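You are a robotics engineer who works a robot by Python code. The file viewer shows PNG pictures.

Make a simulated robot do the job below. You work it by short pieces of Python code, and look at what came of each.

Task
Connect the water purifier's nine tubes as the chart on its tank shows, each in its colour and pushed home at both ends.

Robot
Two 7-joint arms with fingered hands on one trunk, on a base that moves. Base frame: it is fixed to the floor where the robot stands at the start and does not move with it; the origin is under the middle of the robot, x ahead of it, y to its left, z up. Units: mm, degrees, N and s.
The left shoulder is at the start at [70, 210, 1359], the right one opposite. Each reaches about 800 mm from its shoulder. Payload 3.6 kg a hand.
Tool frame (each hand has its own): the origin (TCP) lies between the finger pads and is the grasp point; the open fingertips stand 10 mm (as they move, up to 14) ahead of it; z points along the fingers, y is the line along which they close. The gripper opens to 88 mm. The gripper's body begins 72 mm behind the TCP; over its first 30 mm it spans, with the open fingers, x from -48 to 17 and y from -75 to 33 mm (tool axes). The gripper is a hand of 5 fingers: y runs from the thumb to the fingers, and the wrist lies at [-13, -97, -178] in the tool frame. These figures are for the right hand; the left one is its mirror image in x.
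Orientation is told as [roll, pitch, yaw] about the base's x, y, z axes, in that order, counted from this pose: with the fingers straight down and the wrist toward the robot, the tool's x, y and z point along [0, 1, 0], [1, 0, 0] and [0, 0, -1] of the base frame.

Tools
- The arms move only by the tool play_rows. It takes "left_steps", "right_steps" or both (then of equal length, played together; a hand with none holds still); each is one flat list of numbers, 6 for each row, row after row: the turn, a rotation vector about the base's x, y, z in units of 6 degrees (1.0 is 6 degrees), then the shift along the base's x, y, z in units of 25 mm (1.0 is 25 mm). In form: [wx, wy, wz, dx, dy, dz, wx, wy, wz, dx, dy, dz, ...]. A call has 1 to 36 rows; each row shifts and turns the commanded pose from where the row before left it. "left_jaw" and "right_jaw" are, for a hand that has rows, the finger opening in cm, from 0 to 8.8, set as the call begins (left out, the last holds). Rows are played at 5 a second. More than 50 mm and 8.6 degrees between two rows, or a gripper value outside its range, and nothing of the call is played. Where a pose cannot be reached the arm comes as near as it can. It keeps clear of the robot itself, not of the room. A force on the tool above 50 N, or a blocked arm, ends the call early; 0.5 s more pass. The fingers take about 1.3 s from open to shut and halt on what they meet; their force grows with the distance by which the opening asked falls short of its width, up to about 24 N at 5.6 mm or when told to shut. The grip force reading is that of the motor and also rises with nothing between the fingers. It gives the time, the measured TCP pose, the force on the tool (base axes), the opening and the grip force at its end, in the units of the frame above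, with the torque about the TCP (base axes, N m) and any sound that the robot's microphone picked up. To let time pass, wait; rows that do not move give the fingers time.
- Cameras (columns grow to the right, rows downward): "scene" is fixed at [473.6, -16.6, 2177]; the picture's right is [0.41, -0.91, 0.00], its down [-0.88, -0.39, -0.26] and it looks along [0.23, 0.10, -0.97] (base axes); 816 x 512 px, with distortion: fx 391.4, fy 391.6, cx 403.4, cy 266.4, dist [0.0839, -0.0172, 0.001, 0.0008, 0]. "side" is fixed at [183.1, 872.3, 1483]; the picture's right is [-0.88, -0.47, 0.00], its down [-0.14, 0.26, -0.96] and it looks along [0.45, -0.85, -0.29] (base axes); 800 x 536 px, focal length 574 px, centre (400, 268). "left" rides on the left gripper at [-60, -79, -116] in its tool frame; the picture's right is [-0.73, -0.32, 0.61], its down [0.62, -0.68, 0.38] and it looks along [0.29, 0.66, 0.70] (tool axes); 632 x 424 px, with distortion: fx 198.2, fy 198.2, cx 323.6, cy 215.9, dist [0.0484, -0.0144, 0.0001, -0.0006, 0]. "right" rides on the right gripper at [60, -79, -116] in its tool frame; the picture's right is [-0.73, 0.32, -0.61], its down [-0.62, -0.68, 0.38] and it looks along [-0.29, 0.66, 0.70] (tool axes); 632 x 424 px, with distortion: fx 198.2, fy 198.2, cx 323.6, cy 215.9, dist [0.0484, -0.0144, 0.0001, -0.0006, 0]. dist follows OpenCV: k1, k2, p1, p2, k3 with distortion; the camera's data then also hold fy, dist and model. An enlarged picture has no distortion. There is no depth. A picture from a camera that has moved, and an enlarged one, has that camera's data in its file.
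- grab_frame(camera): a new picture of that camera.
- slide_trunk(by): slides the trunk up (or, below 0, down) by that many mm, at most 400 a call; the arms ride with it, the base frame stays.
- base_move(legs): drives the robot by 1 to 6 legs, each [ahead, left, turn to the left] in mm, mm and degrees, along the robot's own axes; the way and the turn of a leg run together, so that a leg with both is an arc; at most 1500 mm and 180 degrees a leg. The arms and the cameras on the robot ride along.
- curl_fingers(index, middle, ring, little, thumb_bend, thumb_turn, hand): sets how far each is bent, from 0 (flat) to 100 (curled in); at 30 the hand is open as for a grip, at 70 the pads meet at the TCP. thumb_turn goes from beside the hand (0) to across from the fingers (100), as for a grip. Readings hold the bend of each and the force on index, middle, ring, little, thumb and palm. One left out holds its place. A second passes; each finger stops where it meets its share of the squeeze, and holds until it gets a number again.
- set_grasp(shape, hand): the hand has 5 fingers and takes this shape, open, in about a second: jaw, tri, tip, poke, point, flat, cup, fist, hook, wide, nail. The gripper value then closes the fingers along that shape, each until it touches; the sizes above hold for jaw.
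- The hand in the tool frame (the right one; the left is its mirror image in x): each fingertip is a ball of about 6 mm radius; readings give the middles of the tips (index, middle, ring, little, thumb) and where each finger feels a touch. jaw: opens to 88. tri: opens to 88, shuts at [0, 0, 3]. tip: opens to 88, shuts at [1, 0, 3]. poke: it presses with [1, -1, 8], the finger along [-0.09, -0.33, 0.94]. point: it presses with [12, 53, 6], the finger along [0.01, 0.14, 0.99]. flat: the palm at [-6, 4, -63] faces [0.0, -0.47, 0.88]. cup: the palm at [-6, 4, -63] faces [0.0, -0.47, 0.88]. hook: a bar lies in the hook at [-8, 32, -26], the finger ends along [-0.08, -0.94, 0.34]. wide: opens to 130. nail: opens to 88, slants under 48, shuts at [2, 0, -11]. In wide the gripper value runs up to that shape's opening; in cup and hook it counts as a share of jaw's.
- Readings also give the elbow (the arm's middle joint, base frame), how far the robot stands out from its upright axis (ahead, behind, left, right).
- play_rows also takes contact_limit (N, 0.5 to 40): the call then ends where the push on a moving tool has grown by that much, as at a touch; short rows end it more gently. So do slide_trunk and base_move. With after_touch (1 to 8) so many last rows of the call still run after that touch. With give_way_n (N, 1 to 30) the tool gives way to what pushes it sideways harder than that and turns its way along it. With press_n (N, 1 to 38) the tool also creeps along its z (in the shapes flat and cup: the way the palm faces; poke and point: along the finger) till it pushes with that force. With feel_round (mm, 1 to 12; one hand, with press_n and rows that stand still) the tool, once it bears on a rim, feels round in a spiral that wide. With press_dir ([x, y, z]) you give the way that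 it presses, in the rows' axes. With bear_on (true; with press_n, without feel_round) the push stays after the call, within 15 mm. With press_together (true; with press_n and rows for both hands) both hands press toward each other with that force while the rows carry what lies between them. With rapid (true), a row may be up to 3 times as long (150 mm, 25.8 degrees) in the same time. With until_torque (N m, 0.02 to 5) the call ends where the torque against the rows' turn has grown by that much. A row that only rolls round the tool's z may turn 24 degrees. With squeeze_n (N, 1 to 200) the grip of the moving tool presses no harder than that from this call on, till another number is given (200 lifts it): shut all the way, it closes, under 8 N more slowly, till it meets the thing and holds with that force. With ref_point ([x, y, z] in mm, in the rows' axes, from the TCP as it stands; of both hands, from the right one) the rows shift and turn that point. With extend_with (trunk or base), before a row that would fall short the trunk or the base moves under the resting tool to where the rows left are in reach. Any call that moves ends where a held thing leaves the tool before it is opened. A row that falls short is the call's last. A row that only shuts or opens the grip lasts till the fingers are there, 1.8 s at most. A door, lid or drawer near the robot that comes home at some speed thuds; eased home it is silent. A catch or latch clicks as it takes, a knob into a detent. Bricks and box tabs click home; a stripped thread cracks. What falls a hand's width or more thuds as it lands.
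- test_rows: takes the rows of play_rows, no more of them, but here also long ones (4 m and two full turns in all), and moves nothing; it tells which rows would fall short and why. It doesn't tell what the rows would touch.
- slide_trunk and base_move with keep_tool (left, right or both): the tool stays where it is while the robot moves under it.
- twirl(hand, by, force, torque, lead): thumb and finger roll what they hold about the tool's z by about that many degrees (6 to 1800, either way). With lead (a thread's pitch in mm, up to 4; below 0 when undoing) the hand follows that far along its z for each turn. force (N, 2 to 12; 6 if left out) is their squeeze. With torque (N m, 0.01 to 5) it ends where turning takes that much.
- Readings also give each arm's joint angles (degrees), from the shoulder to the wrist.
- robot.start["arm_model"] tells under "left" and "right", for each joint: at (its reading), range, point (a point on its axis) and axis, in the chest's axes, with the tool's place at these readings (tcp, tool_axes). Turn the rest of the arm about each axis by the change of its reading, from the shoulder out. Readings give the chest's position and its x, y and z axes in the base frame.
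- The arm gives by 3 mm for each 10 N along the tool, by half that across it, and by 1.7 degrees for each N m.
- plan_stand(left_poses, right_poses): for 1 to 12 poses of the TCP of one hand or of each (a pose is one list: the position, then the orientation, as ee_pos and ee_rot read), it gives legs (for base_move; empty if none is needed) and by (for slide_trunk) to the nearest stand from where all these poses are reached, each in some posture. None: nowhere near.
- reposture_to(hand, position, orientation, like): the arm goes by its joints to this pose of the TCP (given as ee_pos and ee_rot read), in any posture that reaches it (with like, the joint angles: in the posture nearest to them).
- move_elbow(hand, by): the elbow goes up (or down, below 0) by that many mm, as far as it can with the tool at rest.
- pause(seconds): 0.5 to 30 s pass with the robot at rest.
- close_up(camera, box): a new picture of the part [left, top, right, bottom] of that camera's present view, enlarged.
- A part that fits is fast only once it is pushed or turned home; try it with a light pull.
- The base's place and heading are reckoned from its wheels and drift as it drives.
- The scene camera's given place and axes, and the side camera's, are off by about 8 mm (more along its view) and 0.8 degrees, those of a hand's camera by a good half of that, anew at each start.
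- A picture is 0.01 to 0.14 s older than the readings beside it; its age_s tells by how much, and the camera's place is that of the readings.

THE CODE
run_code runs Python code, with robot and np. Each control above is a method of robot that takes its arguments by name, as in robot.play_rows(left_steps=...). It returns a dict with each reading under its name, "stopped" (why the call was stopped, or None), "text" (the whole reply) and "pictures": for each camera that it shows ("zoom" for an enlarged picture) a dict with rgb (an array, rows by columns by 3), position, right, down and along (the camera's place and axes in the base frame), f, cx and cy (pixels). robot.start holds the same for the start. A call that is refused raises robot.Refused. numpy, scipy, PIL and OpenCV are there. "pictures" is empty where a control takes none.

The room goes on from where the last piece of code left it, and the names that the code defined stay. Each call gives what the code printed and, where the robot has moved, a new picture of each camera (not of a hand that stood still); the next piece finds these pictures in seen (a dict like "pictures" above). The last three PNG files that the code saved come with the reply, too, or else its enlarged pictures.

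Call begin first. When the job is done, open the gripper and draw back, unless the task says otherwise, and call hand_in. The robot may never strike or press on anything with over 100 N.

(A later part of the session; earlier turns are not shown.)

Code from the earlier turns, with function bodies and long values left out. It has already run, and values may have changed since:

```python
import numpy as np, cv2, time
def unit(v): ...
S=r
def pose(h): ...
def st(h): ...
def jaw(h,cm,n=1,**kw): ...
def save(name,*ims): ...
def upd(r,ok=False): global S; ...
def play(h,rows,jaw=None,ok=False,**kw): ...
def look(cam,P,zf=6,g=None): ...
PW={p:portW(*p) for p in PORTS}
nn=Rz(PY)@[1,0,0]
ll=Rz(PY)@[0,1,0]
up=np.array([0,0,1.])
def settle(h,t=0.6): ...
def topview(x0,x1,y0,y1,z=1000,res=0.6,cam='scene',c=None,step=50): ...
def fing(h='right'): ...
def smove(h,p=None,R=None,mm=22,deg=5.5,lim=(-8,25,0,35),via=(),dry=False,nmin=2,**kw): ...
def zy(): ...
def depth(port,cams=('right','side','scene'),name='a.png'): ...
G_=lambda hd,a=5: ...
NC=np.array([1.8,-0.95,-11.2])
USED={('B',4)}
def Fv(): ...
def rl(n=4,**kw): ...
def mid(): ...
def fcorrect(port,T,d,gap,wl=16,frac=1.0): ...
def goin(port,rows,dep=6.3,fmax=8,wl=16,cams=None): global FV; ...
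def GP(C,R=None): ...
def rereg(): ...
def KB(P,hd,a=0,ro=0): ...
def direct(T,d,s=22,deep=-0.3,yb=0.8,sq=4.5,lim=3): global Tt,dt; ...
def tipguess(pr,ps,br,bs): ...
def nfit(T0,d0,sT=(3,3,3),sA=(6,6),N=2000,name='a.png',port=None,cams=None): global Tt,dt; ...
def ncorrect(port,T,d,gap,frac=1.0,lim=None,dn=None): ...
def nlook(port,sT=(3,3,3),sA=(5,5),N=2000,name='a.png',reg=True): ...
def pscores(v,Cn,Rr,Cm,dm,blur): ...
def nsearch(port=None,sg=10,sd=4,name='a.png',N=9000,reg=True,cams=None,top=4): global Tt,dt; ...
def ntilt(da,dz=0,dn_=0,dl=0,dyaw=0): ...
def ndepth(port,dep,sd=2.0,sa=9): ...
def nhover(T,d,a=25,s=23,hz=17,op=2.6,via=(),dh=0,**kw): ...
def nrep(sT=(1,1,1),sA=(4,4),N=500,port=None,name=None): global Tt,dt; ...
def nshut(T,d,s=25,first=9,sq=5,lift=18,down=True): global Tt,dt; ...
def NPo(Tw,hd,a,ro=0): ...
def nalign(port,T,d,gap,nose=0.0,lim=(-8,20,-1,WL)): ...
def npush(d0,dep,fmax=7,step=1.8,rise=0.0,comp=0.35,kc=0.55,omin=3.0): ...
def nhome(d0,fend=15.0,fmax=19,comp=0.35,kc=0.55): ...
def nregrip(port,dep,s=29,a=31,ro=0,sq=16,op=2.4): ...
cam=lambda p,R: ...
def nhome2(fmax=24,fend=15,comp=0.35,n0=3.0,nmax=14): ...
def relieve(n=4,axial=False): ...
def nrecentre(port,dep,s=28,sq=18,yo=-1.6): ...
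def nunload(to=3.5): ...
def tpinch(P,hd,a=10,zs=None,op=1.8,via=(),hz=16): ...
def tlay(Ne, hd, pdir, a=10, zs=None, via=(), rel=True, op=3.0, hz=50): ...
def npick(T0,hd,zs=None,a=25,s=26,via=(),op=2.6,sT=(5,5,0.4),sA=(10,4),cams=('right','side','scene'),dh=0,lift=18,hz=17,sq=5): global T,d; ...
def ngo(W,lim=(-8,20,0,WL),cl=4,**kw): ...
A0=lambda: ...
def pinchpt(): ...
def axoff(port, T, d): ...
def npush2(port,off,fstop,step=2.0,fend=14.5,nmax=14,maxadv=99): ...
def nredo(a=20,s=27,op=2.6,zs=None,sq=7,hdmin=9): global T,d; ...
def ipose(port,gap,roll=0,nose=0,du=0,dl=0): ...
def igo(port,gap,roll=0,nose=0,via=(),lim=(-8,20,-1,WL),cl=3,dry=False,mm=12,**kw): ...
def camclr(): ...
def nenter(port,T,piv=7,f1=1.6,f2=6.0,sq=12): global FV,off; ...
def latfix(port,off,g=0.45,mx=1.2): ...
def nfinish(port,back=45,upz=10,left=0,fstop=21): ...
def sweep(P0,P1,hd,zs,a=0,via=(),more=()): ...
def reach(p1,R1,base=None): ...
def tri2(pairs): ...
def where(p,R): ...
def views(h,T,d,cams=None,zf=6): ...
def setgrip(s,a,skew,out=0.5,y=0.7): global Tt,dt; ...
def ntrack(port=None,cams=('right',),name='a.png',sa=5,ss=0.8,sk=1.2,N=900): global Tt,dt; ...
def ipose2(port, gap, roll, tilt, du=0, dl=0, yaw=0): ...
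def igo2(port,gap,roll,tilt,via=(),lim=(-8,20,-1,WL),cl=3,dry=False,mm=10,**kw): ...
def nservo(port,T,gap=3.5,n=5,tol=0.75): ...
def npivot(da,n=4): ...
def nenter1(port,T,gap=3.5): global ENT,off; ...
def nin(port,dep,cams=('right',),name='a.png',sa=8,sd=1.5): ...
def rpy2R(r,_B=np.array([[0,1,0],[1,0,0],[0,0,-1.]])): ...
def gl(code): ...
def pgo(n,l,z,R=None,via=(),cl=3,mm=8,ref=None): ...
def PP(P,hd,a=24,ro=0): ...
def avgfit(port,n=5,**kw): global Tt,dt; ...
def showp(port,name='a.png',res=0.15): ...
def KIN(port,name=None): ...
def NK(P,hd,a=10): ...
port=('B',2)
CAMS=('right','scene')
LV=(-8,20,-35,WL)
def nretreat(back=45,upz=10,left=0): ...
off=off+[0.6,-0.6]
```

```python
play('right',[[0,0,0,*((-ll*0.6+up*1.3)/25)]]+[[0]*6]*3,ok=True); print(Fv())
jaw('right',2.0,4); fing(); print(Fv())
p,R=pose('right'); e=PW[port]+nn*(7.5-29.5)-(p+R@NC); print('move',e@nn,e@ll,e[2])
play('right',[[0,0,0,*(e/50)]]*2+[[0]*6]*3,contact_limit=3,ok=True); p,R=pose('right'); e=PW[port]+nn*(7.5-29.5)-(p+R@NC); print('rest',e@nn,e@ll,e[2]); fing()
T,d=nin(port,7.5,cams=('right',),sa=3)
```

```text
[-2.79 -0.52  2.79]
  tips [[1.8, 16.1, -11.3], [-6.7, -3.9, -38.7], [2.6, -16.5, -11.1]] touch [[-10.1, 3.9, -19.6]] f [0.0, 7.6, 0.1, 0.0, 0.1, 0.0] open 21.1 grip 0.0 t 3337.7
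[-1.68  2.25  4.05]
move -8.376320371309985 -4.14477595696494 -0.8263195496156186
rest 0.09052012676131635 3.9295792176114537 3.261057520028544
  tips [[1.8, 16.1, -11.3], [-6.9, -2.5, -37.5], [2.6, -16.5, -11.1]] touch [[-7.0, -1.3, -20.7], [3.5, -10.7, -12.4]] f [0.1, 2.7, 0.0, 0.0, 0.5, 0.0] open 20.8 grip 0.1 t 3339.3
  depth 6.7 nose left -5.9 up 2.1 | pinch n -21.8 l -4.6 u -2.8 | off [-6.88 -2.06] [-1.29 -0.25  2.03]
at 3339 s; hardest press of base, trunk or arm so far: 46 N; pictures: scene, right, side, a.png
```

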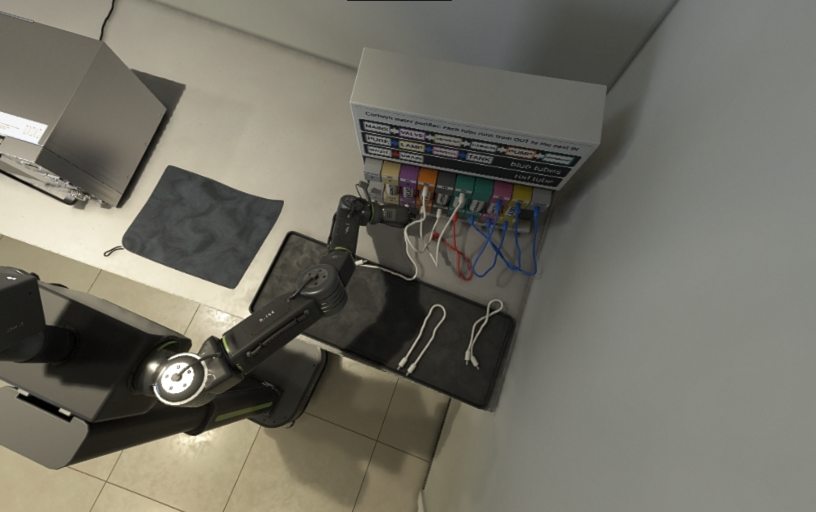

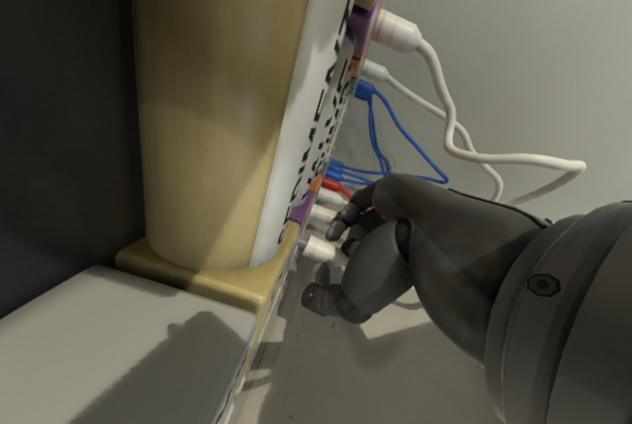

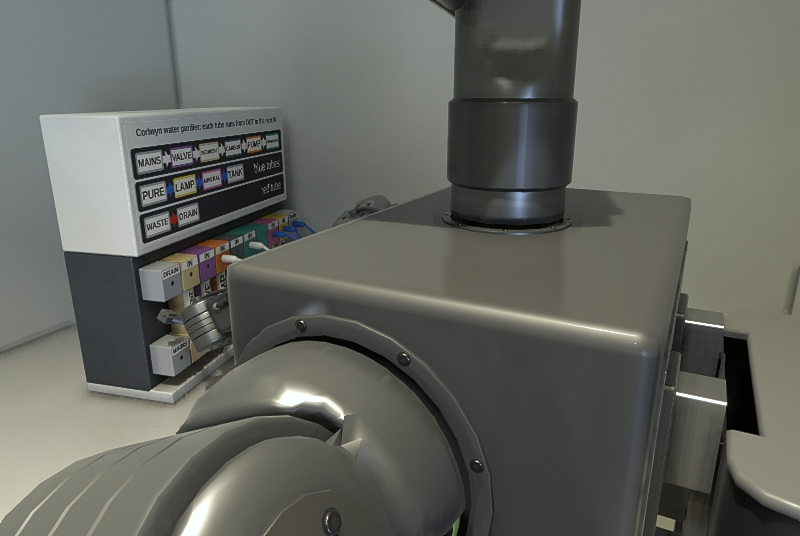

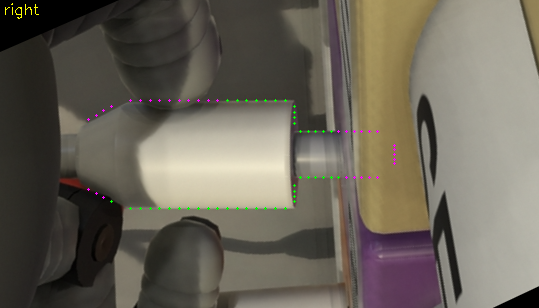

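```python
for k in range(3):
    p,R=pose('right'); e=PW[port]+nn*(6.7-28)+ll*0.3+up*0.3-(p+R@NC); print('rest',e@nn,e@ll,e[2],S['right_finger forces'])
    if np.linalg.norm(e)<0.9: break
    play('right',[[0,0,0,*(e*0.75/50)]]*2+[[0]*6]*3,ok=True)
T,d=nin(port,6.7,cams=('right',),sa=3,name='b.png')
play('right',[[0]*6]*6,0,squeeze_n=12); fing(); print(Fv()); play('right',[[0]*6]*4,0,squeeze_n=21); fing(); print(Fv())
T,d=nin(port,6.7,cams=('right',),sa=3)
```

```text
rest 0.7905201267613906 4.229579217611434 3.5610575200284984 [0.1, 2.7, 0.0, 0.0, 0.5, 0.0]
rest -0.6882987264650603 -0.46227873181718054 0.8664750173911671 [0.0, 0.6, 0.0, 0.0, 0.1, 0.1]
rest -0.33143093294415643 -0.1329001026404764 0.461057520028362 [0.0, 0.7, 0.1, 0.1, 0.1, 0.1]
  depth 6.2 nose left -1.6 up 3.3 | pinch n -20.7 l -0.2 u 0.3 | off [-0.39  0.68] [-0.45  0.11  0.68]
  tips [[4.6, 8.4, -9.8], [-6.1, -2.7, -45.8], [1.6, -11.7, -11.8]] touch [[4.6, 4.8, -11.5], [1.7, -7.8, -12.2]] f [10.1, 0.1, 0.0, 0.1, 9.4, 0.0] open 8.1 grip 11.9 t 3343.8
[-0.68 -0.19  0.38]
  tips [[2.6, 8.5, -9.9], [-6.5, -1.2, -50.0], [2.8, -12.8, -11.4]] touch [[3.0, 5.1, -11.8], [1.9, -8.8, -12.7]] f [10.4, 0.1, 0.1, 0.0, 10.4, 0.0] open 7.0 grip 8.9 t 3345.0
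[-0.15 -0.87 -0.04]
  depth 6.5 nose left -3.5 up 0.8 | pinch n -20.8 l 0.5 u -2.6 | off [-0.39 -3.14] [-0.15 -0.87 -0.04]
at 3345 s; hardest press of base, trunk or arm so far: 46 N; pictures: scene, right, side, b.png, a.png
```

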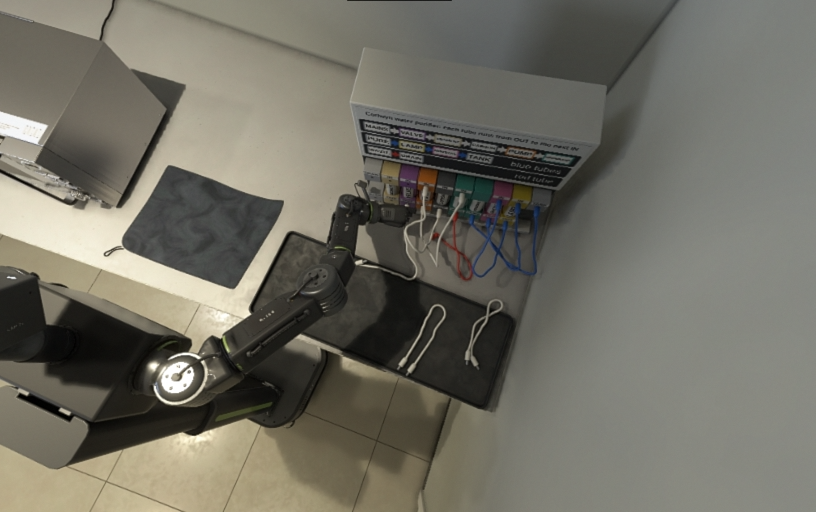

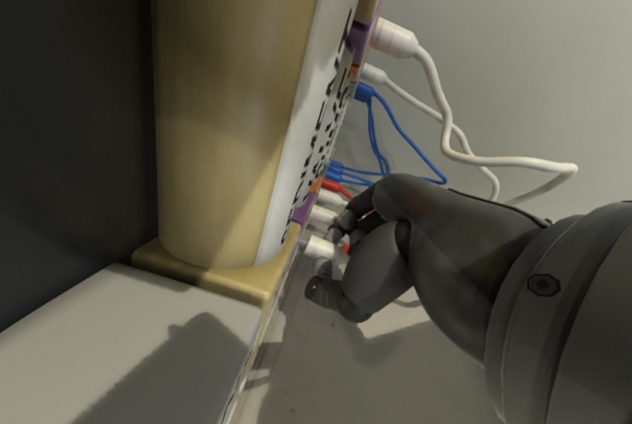

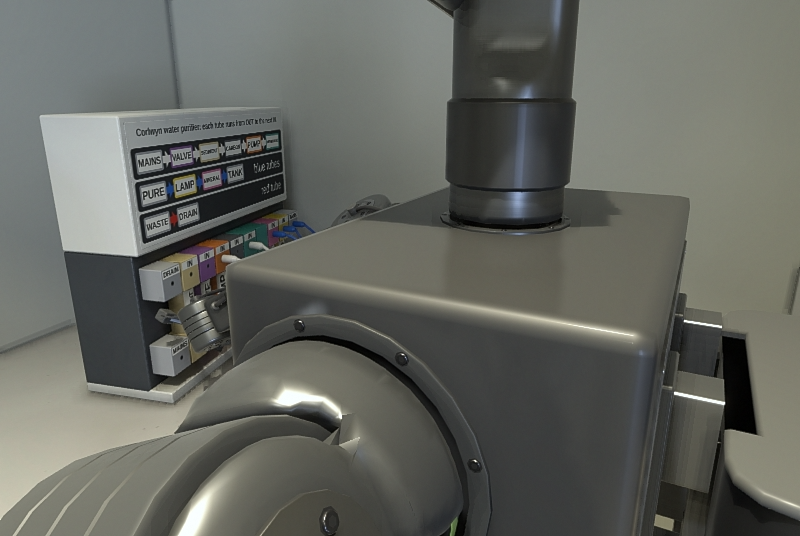

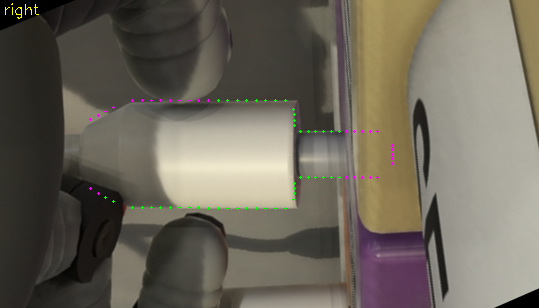

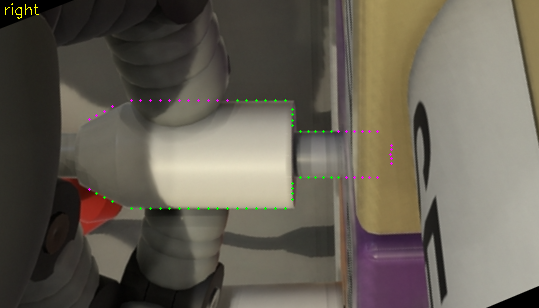

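```python
play('right',[[0]*6]*4,0,squeeze_n=22); fing(); e=pinchpt()-PW[port]; print(Fv(),e@nn,e@ll,e[2])
if S['right_finger forces'][0]<16:
    play('right',[[0]*6]*4,0,squeeze_n=200); fing(); e=pinchpt()-PW[port]; print(Fv(),e@nn,e@ll,e[2])
```

```text
tips [[2.6, 8.5, -9.9], [-6.5, -1.2, -50.0], [2.8, -12.8, -11.4]] touch [[2.5, 5.4, -11.3], [1.9, -8.6, -12.1]] f [9.4, 0.1, 0.0, 0.0, 9.8, 0.1] open 7.1 grip 10.0 t 3345.8
[-0.49 -0.04  0.1 ] -20.8595280187023 0.3729407813324676 -2.6225119373395955
  tips [[4.6, 7.8, -10.4], [-7.6, -1.9, -49.3], [2.8, -12.8, -11.4]] touch [[3.4, 4.9, -11.2], [1.8, -8.9, -12.0]] f [9.8, 0.1, 0.1, 0.0, 9.6, 0.1] open 7.2 grip 10.7 t 3346.7
[-0.69 -0.3   0.1 ] -18.950602569400058 0.5494697792155387 -1.1446339778533456
at 3347 s; hardest press of base, trunk or arm so far: 46 N; pictures: scene, side
```

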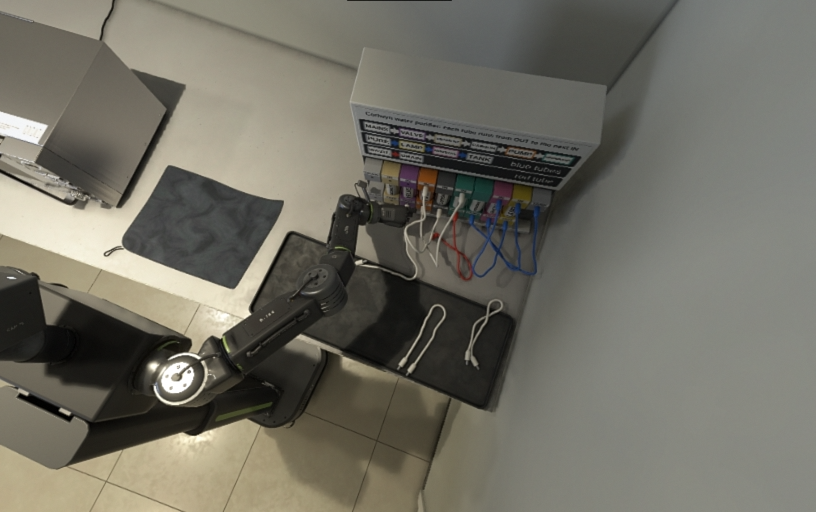

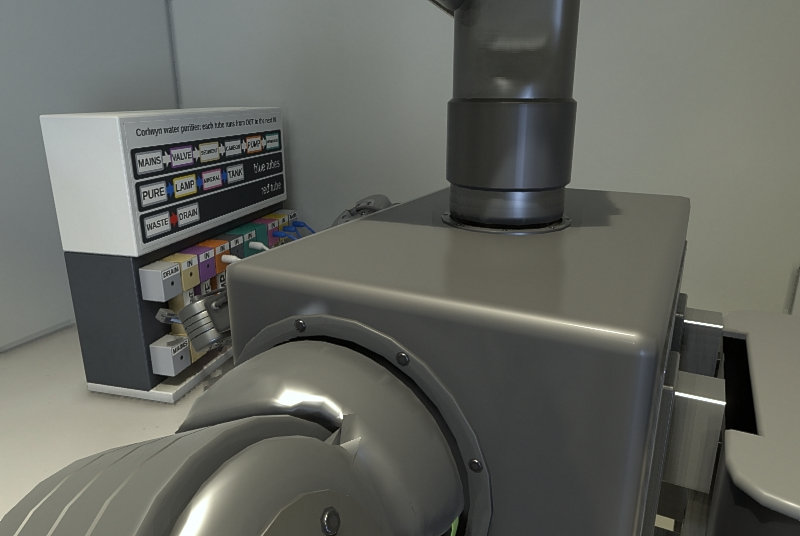

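```python
def centre_on(port,dep,s=28,l=0.3,u=0.3,n=3,tol=0.9):
    for k in range(n+1):
        p,R=pose('right'); e=PW[port]+nn*(dep-s)+ll*l+up*u-(p+R@NC); print('  rest %.1f %.1f %.1f'%(e@nn,e@ll,e[2]),S['right_finger forces'])
        if np.linalg.norm(e)<tol or k==n: break
        play('right',[[0,0,0,*(e*0.7/50)]]*2+[[0]*6]*3,ok=True)
jaw('right',1.7,3); centre_on(port,6.6,28.5,0.3,0.0)
play('right',[[0]*6]*6,0,squeeze_n=21); fing(); e=pinchpt()-PW[port]; print(Fv(),e@nn,e@ll,e[2])
T,d=nin(port,6.7,cams=('right',),sa=3)
```

```text
rest -2.0 0.4 1.3 [0.1, 0.9, 0.0, 0.0, 0.0, 0.1]
  rest 1.5 0.1 1.5 [0.1, 0.1, 0.0, 0.1, 0.0, 0.1]
  rest -1.0 1.1 -0.1 [0.0, 0.1, 0.0, 0.1, 0.0, 0.0]
  rest 0.4 -0.3 0.2 [0.0, 0.0, 0.1, 0.0, 0.0, 0.0]
  tips [[4.7, 9.1, -11.3], [-6.4, -2.7, -48.6], [1.5, -12.4, -12.7]] touch [[2.9, 6.2, -11.7], [2.8, -7.9, -11.7]] f [17.5, 0.0, 0.0, 0.0, 17.7, 0.1] open 8.1 grip 21.5 t 3353.9
[-0.2   0.28  0.12] -21.21657852031367 1.7411721845740578 0.5530912875003651
  depth 7.7 nose left -0.6 up -0.2 | pinch n -21.2 l 1.7 u 0.6 | off [ 1.93 -0.81] [-0.2   0.28  0.12]
at 3354 s; hardest press of base, trunk or arm so far: 46 N; pictures: scene, side, a.png
```

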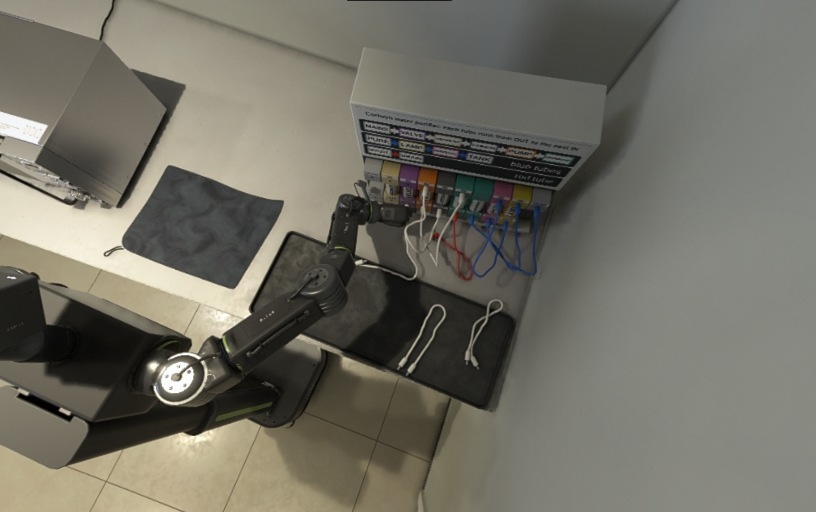

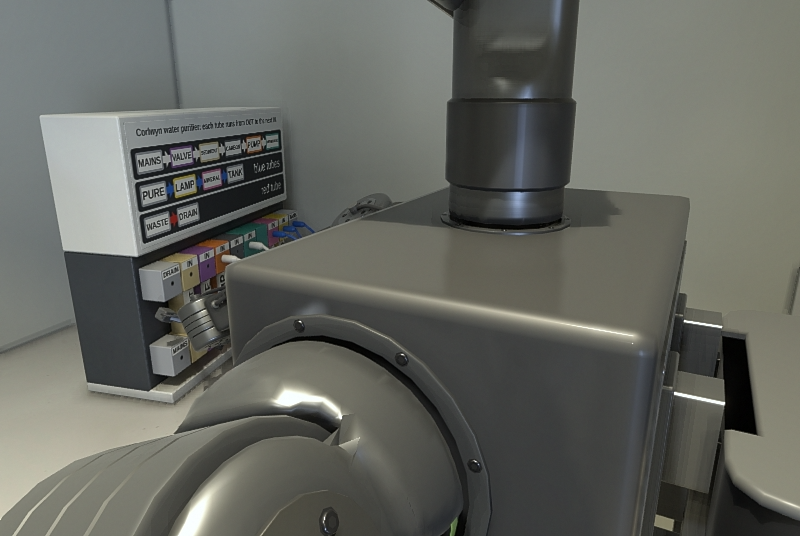

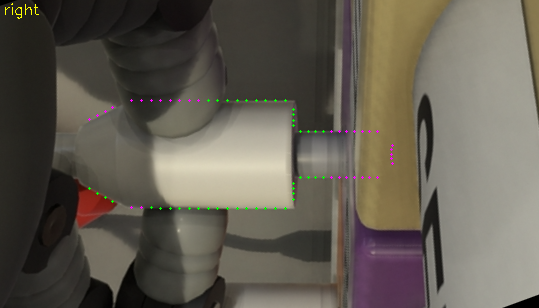

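```python
off=np.array([1.2,0.4]); res=npush2(port,off,12.5,step=2.0)
T,d=nin(port,7.7,cams=('right',),sa=3); fing()
```

```text
c2.0 n-20.9 (l0.3 u0.2) Fn -1.9 Fl 0.8 Fu 0.1 I 17.4 M 0.1 T 18.4 o 8.1
c4.0 n-20.0 (l0.5 u1.0) Fn -5.9 Fl 0.8 Fu 0.2 I 17.4 M 0.0 T 19.8 o 8.1
c6.0 n-20.9 (l-1.1 u0.4) Fn -9.3 Fl 0.2 Fu -0.2 I 17.7 M 0.0 T 19.6 o 8.2
c8.0 n-20.4 (l-1.0 u0.4) Fn -10.9 Fl 0.5 Fu -0.0 I 17.8 M 0.1 T 19.7 o 8.0
c10.0 n-18.5 (l-0.8 u1.4) Fn -12.8 Fl 1.0 Fu 0.2 I 18.4 M 0.0 T 20.8 o 8.2
force [18.3, 0.0, 0.1, 0.0, 20.7, 0.0]
  depth 7.5 nose left -1.4 up -0.8 | pinch n -18.4 l 0.4 u 1.8 | off [ 0.71 -0.05] [-13.02   1.03   0.07]
  tips [[2.9, 8.9, -11.1], [-6.4, -2.7, -48.6], [0.9, -11.0, -12.0]] touch [[2.9, 5.8, -11.1], [2.3, -7.6, -11.1]] f [18.3, 0.0, 0.1, 0.0, 20.7, 0.0] open 8.2 grip 20.9 t 3359.2
at 3359 s; hardest press of base, trunk or arm so far: 46 N; pictures: scene, right, side, a.png
```

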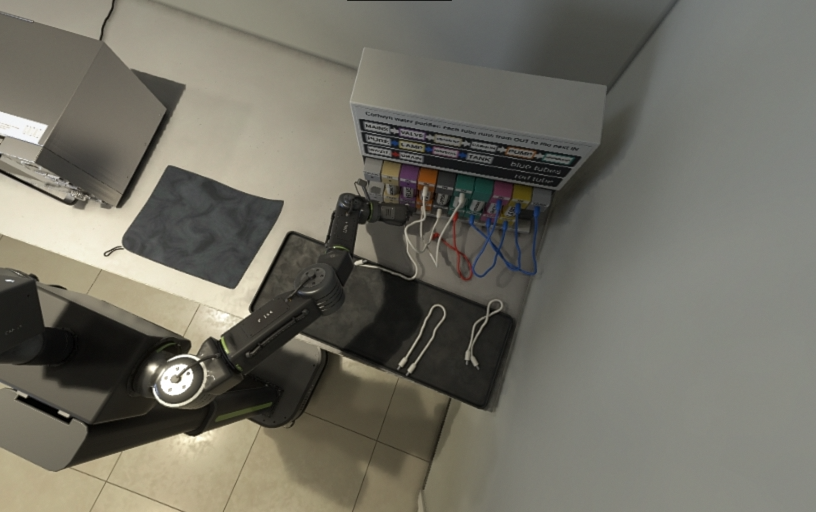

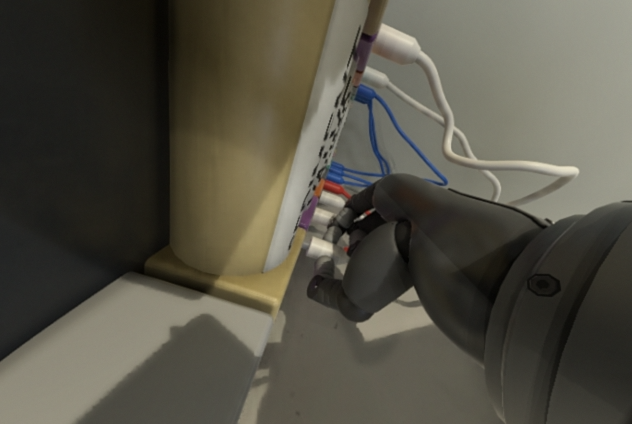

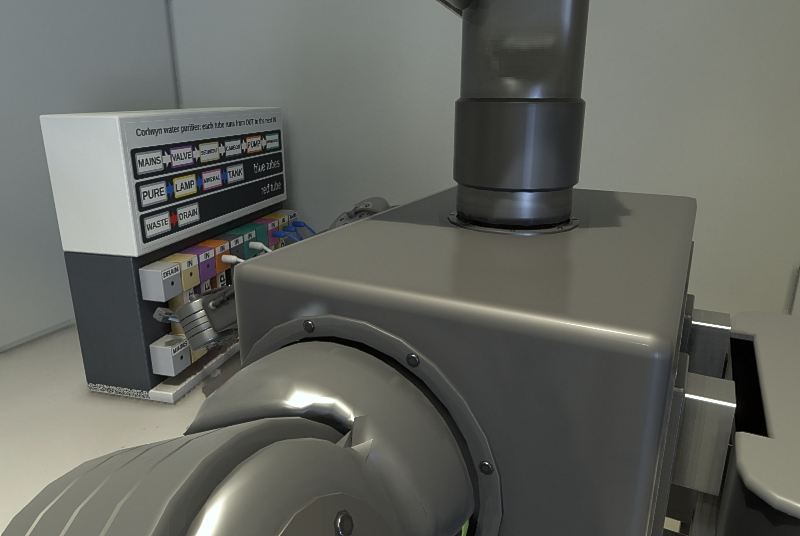

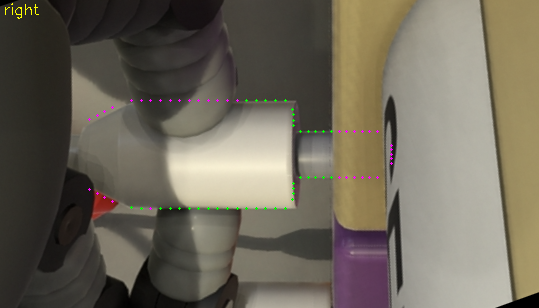

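```python
def nfinish2(port,back=50,upz=5,left=15,fstop=25):
    res=npush2(port,off,fstop,step=2.0); save('b.png',look('right',PW[port]-nn*8,9)['rgb'])
    if res not in ('home','snapped late'): return res
    nunload(); play('right',[[0,0,0,*(-pose('right')[1][:,2]*1.0/25)]]); jaw('right',1.9,4); fing(); nretreat(back=back,upz=upz,left=left); USED.add(port); rl(); depth(port,cams=CAMS); return res
print(nfinish2(port))
```

```text
>> heard: snap
c2.0 n-14.3 (l1.1 u-0.7) Fn -13.5 Fl 0.8 Fu 0.3 I 18.8 M 0.0 T 20.7 o 8.7 SNAP
c4.0 n-14.2 (l0.2 u-0.3) Fn -12.6 Fl 1.1 Fu 0.0 I 18.9 M 0.0 T 20.9 o 8.7
c6.0 n-13.3 (l-2.3 u-0.1) Fn -16.3 Fl 2.1 Fu 0.1 I 18.5 M 0.0 T 21.9 o 8.7
home [18.5, 0.0, 0.0, 0.1, 21.9, 0.1]
  unloaded [-1.88 -0.68  1.92]
  tips [[1.7, 14.9, -10.7], [-6.8, -2.9, -40.1], [2.5, -15.2, -10.8]] touch [[-7.2, 2.8, -19.9]] f [0.1, 1.1, 0.0, 0.0, 0.0, 0.1] open 19.2 grip 0.0 t 3366.1
reloc [('B0', 0.98), ('B1', 0.98), ('T2', 0.76)] change [0.8  0.23 2.08 0.1 ] rms 0.05
fit T [ 937.55  152.54 1060.74] d [0.97 0.22 0.04] yaw 12.6 pitch 2.6 ['right 42/42/75', 'scene 39/40/73']
('B', 2) depth 12.74
home
at 3370 s; hardest press of base, trunk or arm so far: 46 N; pictures: scene, right, side, b.png, a.png
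```

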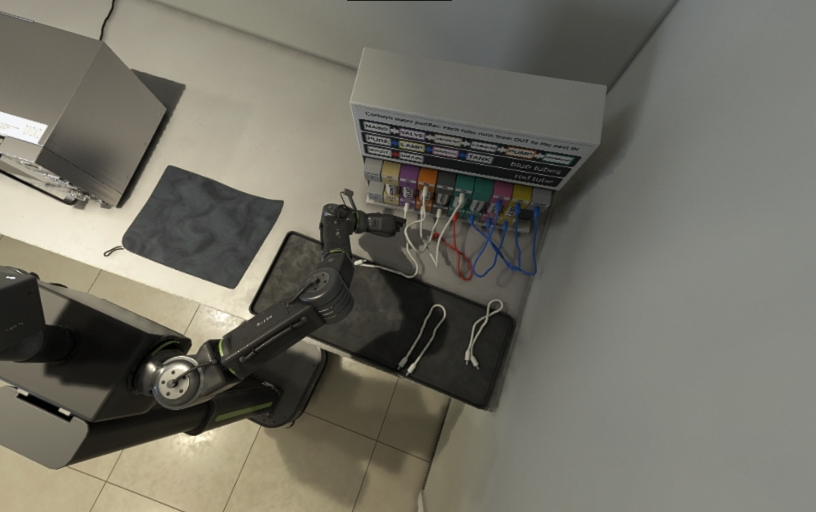

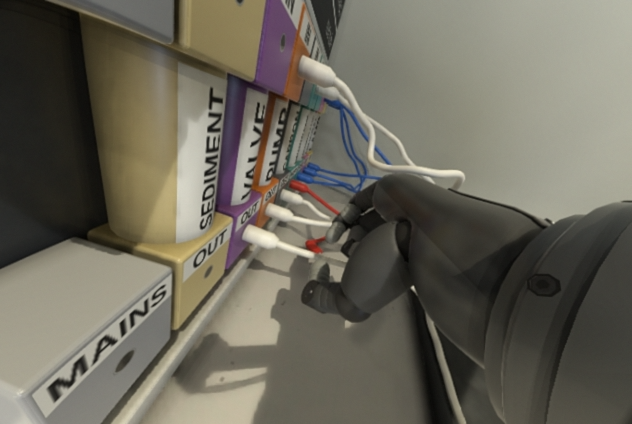

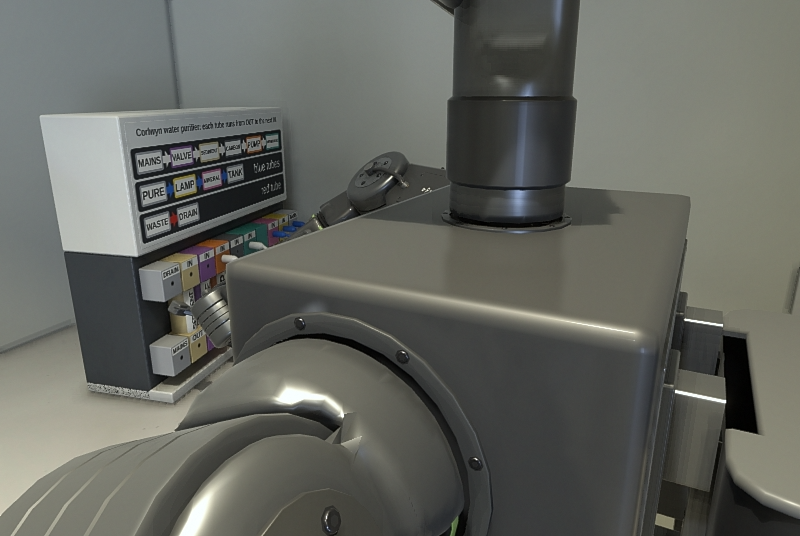

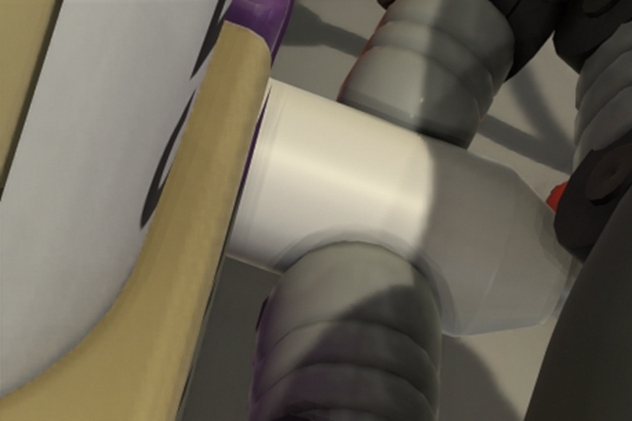

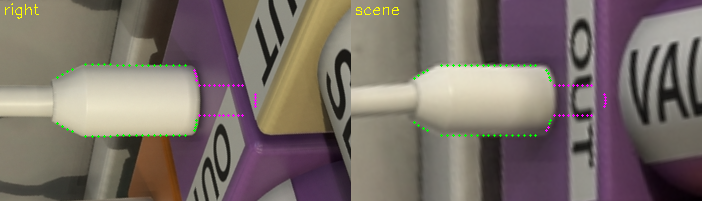

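```python
p,R=pose('right'); smove('right',[720,190,1150],G_(35,15),via=[(p+[-25,25,35],R)],mm=18,lim=LV,contact_limit=4); settle('right',0.5); rl(srch=9)
save('a.png',topview(440,900,-280,300,z=998,res=0.6)); st('right')
```

```text
reloc [('T0', 0.98), ('T2', 0.95), ('B0', 0.99)] change [-0.68  0.02 -0.38 -0.06] rms 0.05
right t 3377.8 p [721.4, 190.0, 1148.6] rot [15.2, -0.2, -55.0] F [-0.6, 0.2, 0.6] M [-0.01, 0.0, 0.01] open 18.0 grip 0.1 
   q [121.7, 72.5, -130.8, 120.1, 51.8, -72.9, 114.7] elbow [391.1, 64.7, 1383.7]
at 3378 s; hardest press of base, trunk or arm so far: 46 N; pictures: scene, right, side, a.png
```

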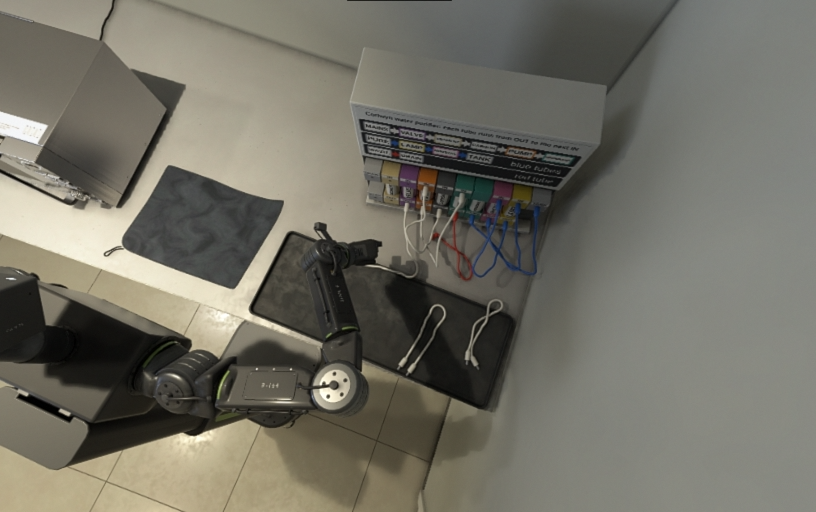

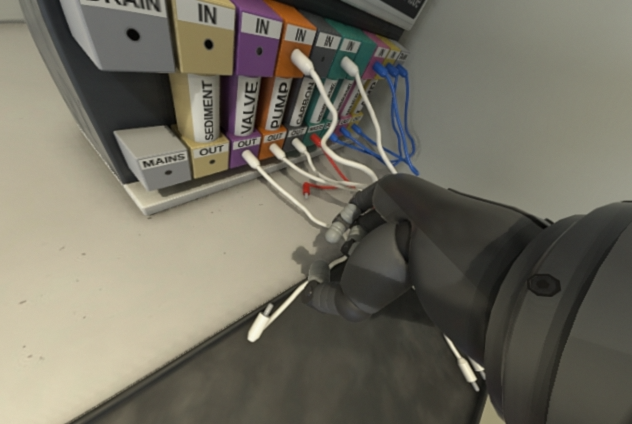

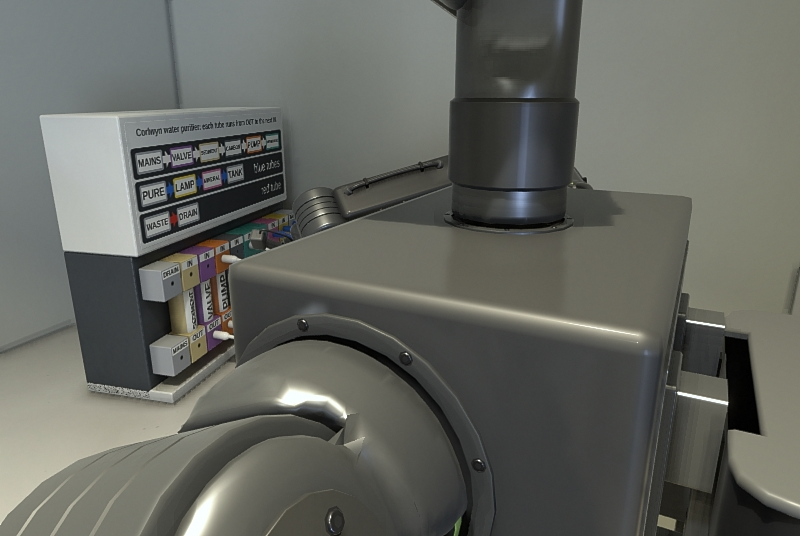

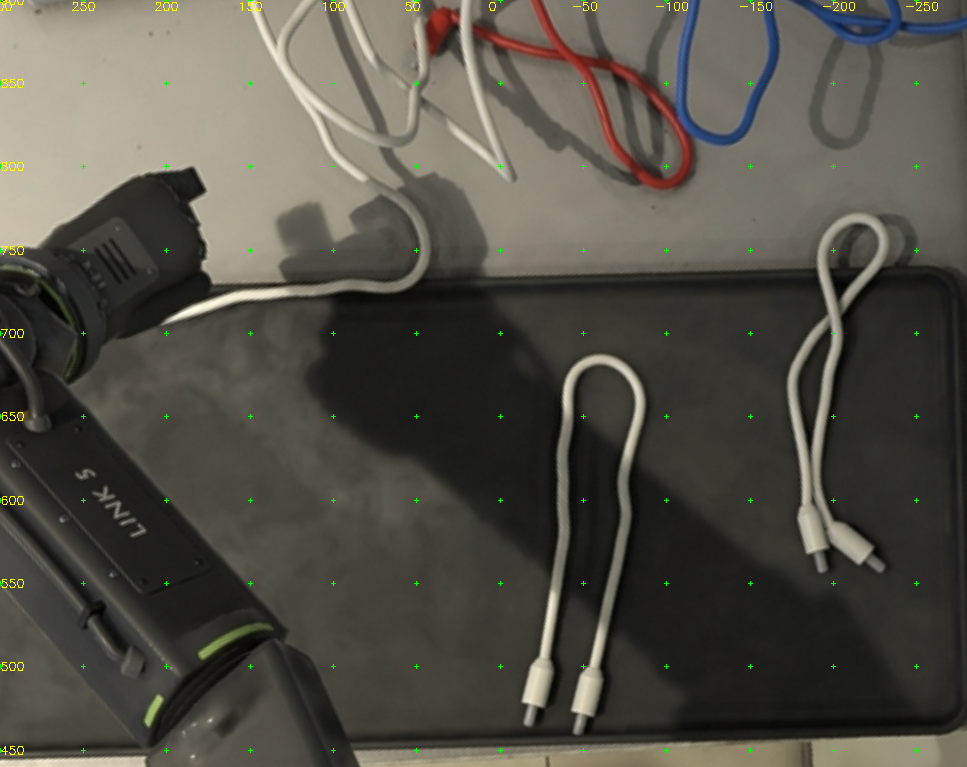

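```python
sweep([660,-62],[705,-62],80,zy(),via=[(np.array([660,40,1130.]),G_(60,5))])
p,R=pose('right'); smove('right',[600,120,1110],G_(75,5),mm=20,contact_limit=4); settle('right',0.5)
save('a.png',topview(440,760,-150,100,z=999,res=0.4,step=25))
```

```text
>> stopped in row 8 (right hand): the force on the tool changed by as much as was asked; the commanded pose now lies on the row's line, as far along as the tool got
  tip height 6.0 [ 661.63  -61.09 1000.9 ]
at 3411 s; hardest press of base, trunk or arm so far: 46 N; pictures: scene, right, side, a.png
```

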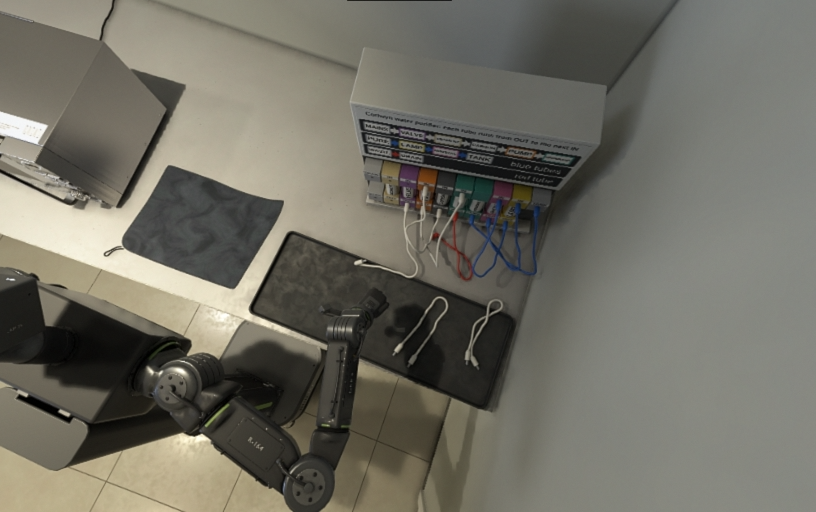

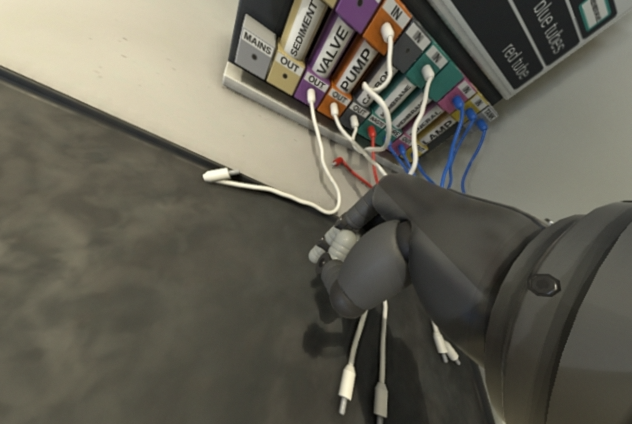

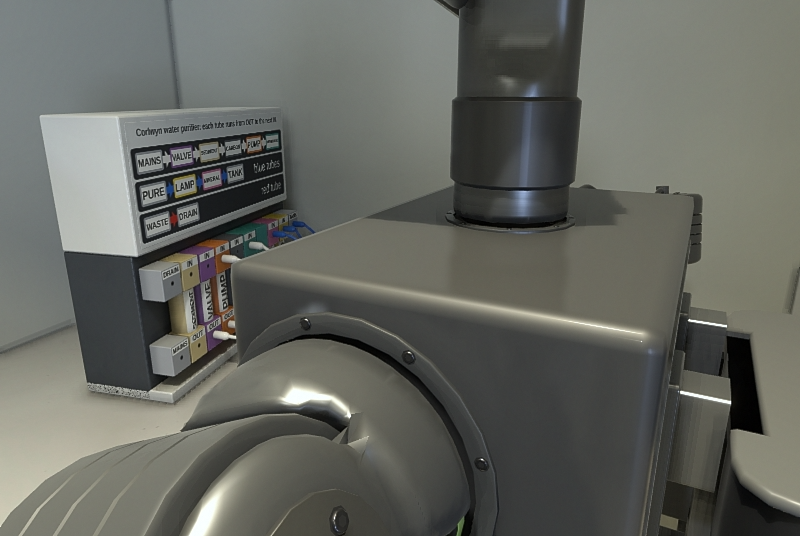

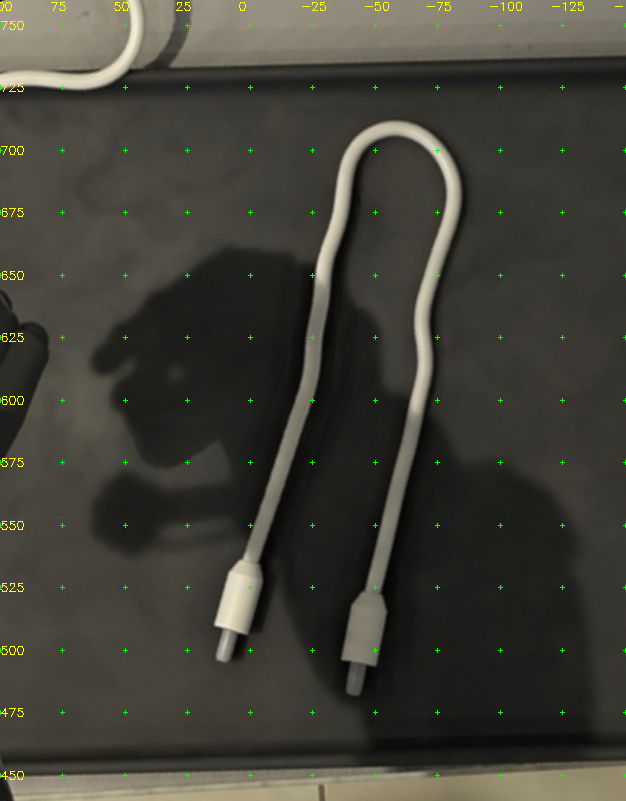

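```python
upd(robot.set_grasp(shape='nail',hand='right')); st('right')
for P,hd in (([522,4,1001],166),([530,60,1040],140),([550,150,1040],110),([580,250,1040],85),([620,330,1040],65),([700,330,1050],40),([780,280,1060],20)):
    p,R=PP(P,hd,21); print(P,hd,reach(p,R),'|',reach(p,R,[140,600,0,1339]))
```

```text
right t 3412.4 p [599.3, 120.5, 1110.7] rot [5.2, 0.0, -14.9] F [-0.5, -0.4, -1.3] M [0.03, -0.01, -0.02] open 78.2 grip 0.1 
   q [104.1, 109.5, -111.8, 127.6, 61.3, -53.6, 42.4] elbow [213.9, 54.9, 1311.3]
[522, 4, 1001] 166 none | none
[530, 60, 1040] 140 mg 13 q [11, 96, -46, 80, 150, -68, -83] E [299, 39, 1357] | mg 1 q [97, 73, -138, 49, 162, -80, -90] E [320, 102, 1330]
[550, 150, 1040] 110 mg 33 q [76, 105, -106, 111, 128, -36, -38] E [229, 44, 1346] | mg 29 q [89, 93, -114, 91, 135, -43, -42] E [222, 82, 1327]
[580, 250, 1040] 85 mg 10 q [-53, 69, 29, 134, 51, -40, 49] E [219, 57, 1262] | mg 27 q [-34, 82, 12, 117, 66, -32, 43] E [216, 85, 1294]
[620, 330, 1040] 65 mg 4 q [104, 69, -141, 140, 14, -60, 131] E [409, 65, 1349] | mg 20 q [96, 72, -125, 124, 27, -48, 114] E [327, 104, 1333]
[700, 330, 1050] 40 mg 8 q [108, 47, -139, 127, 34, -72, 156] E [503, 134, 1389] | mg 18 q [100, 53, -127, 110, 38, -63, 137] E [416, 160, 1357]
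[780, 280, 1060] 20 mg 9 q [106, 41, -135, 106, 51, -72, 156] E [524, 158, 1390] | mg 17 q [100, 41, -128, 85, 54, -64, 139] E [458, 208, 1364]
at 3412 s; hardest press of base, trunk or arm so far: 46 N; pictures: scene, right, side
```

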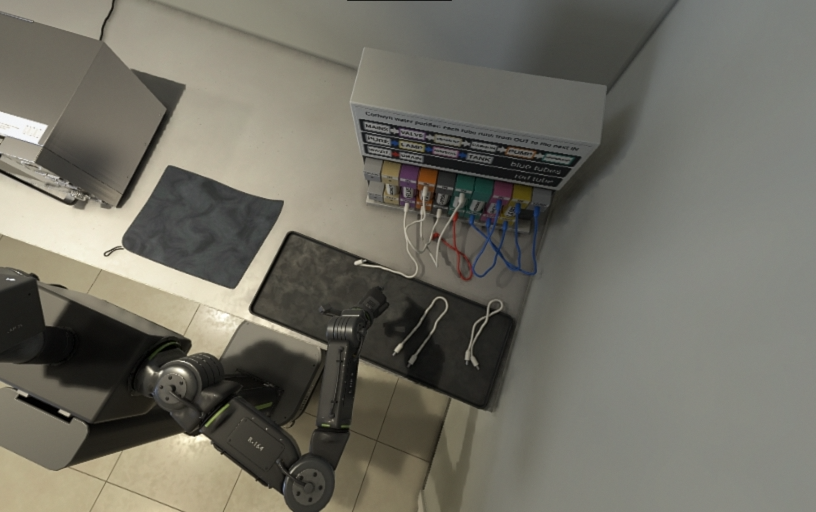

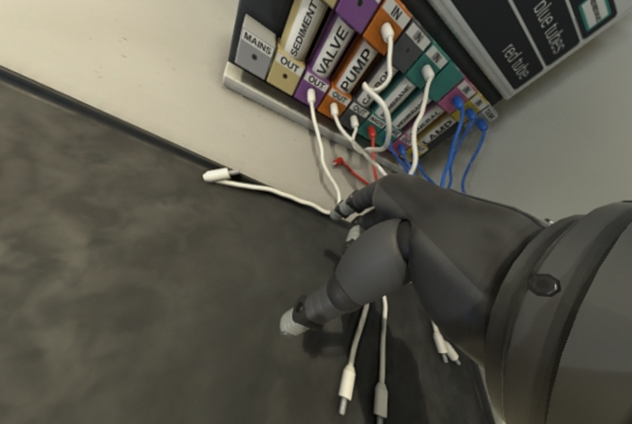

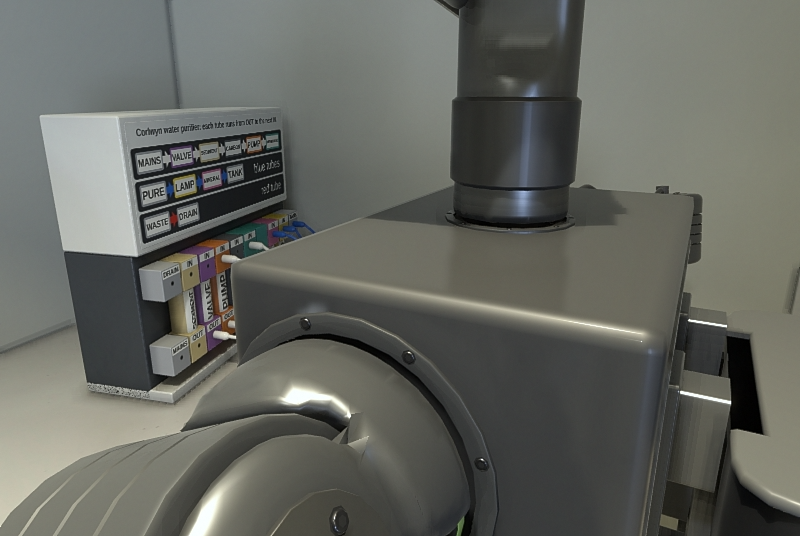

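```python
sweep([502,-10],[519,33],100,zy(),more=[[505,12]])
p,R=pose('right'); smove('right',[600,60,1090],G_(100,15),mm=20,contact_limit=4); upd(robot.set_grasp(shape='nail',hand='right')); jaw('right',2.4,3)
save('a.png',topview(440,760,-150,120,z=999,res=0.5,step=25)); save('b.png',look('right',[535,20,1000],3))
```

```text
>> stopped in row 9 (right hand): the force on the tool changed by as much as was asked; the commanded pose now lies on the row's line, as far along as the tool got
  tip height 5.1 [ 502.37   -9.73 1000.  ]
  off target by 3.4 mm 0.1 deg [ 3.2 -0.7 -0.9]
at 3442 s; hardest press of base, trunk or arm so far: 46 N; pictures: scene, right, side, a.png, b.png
```

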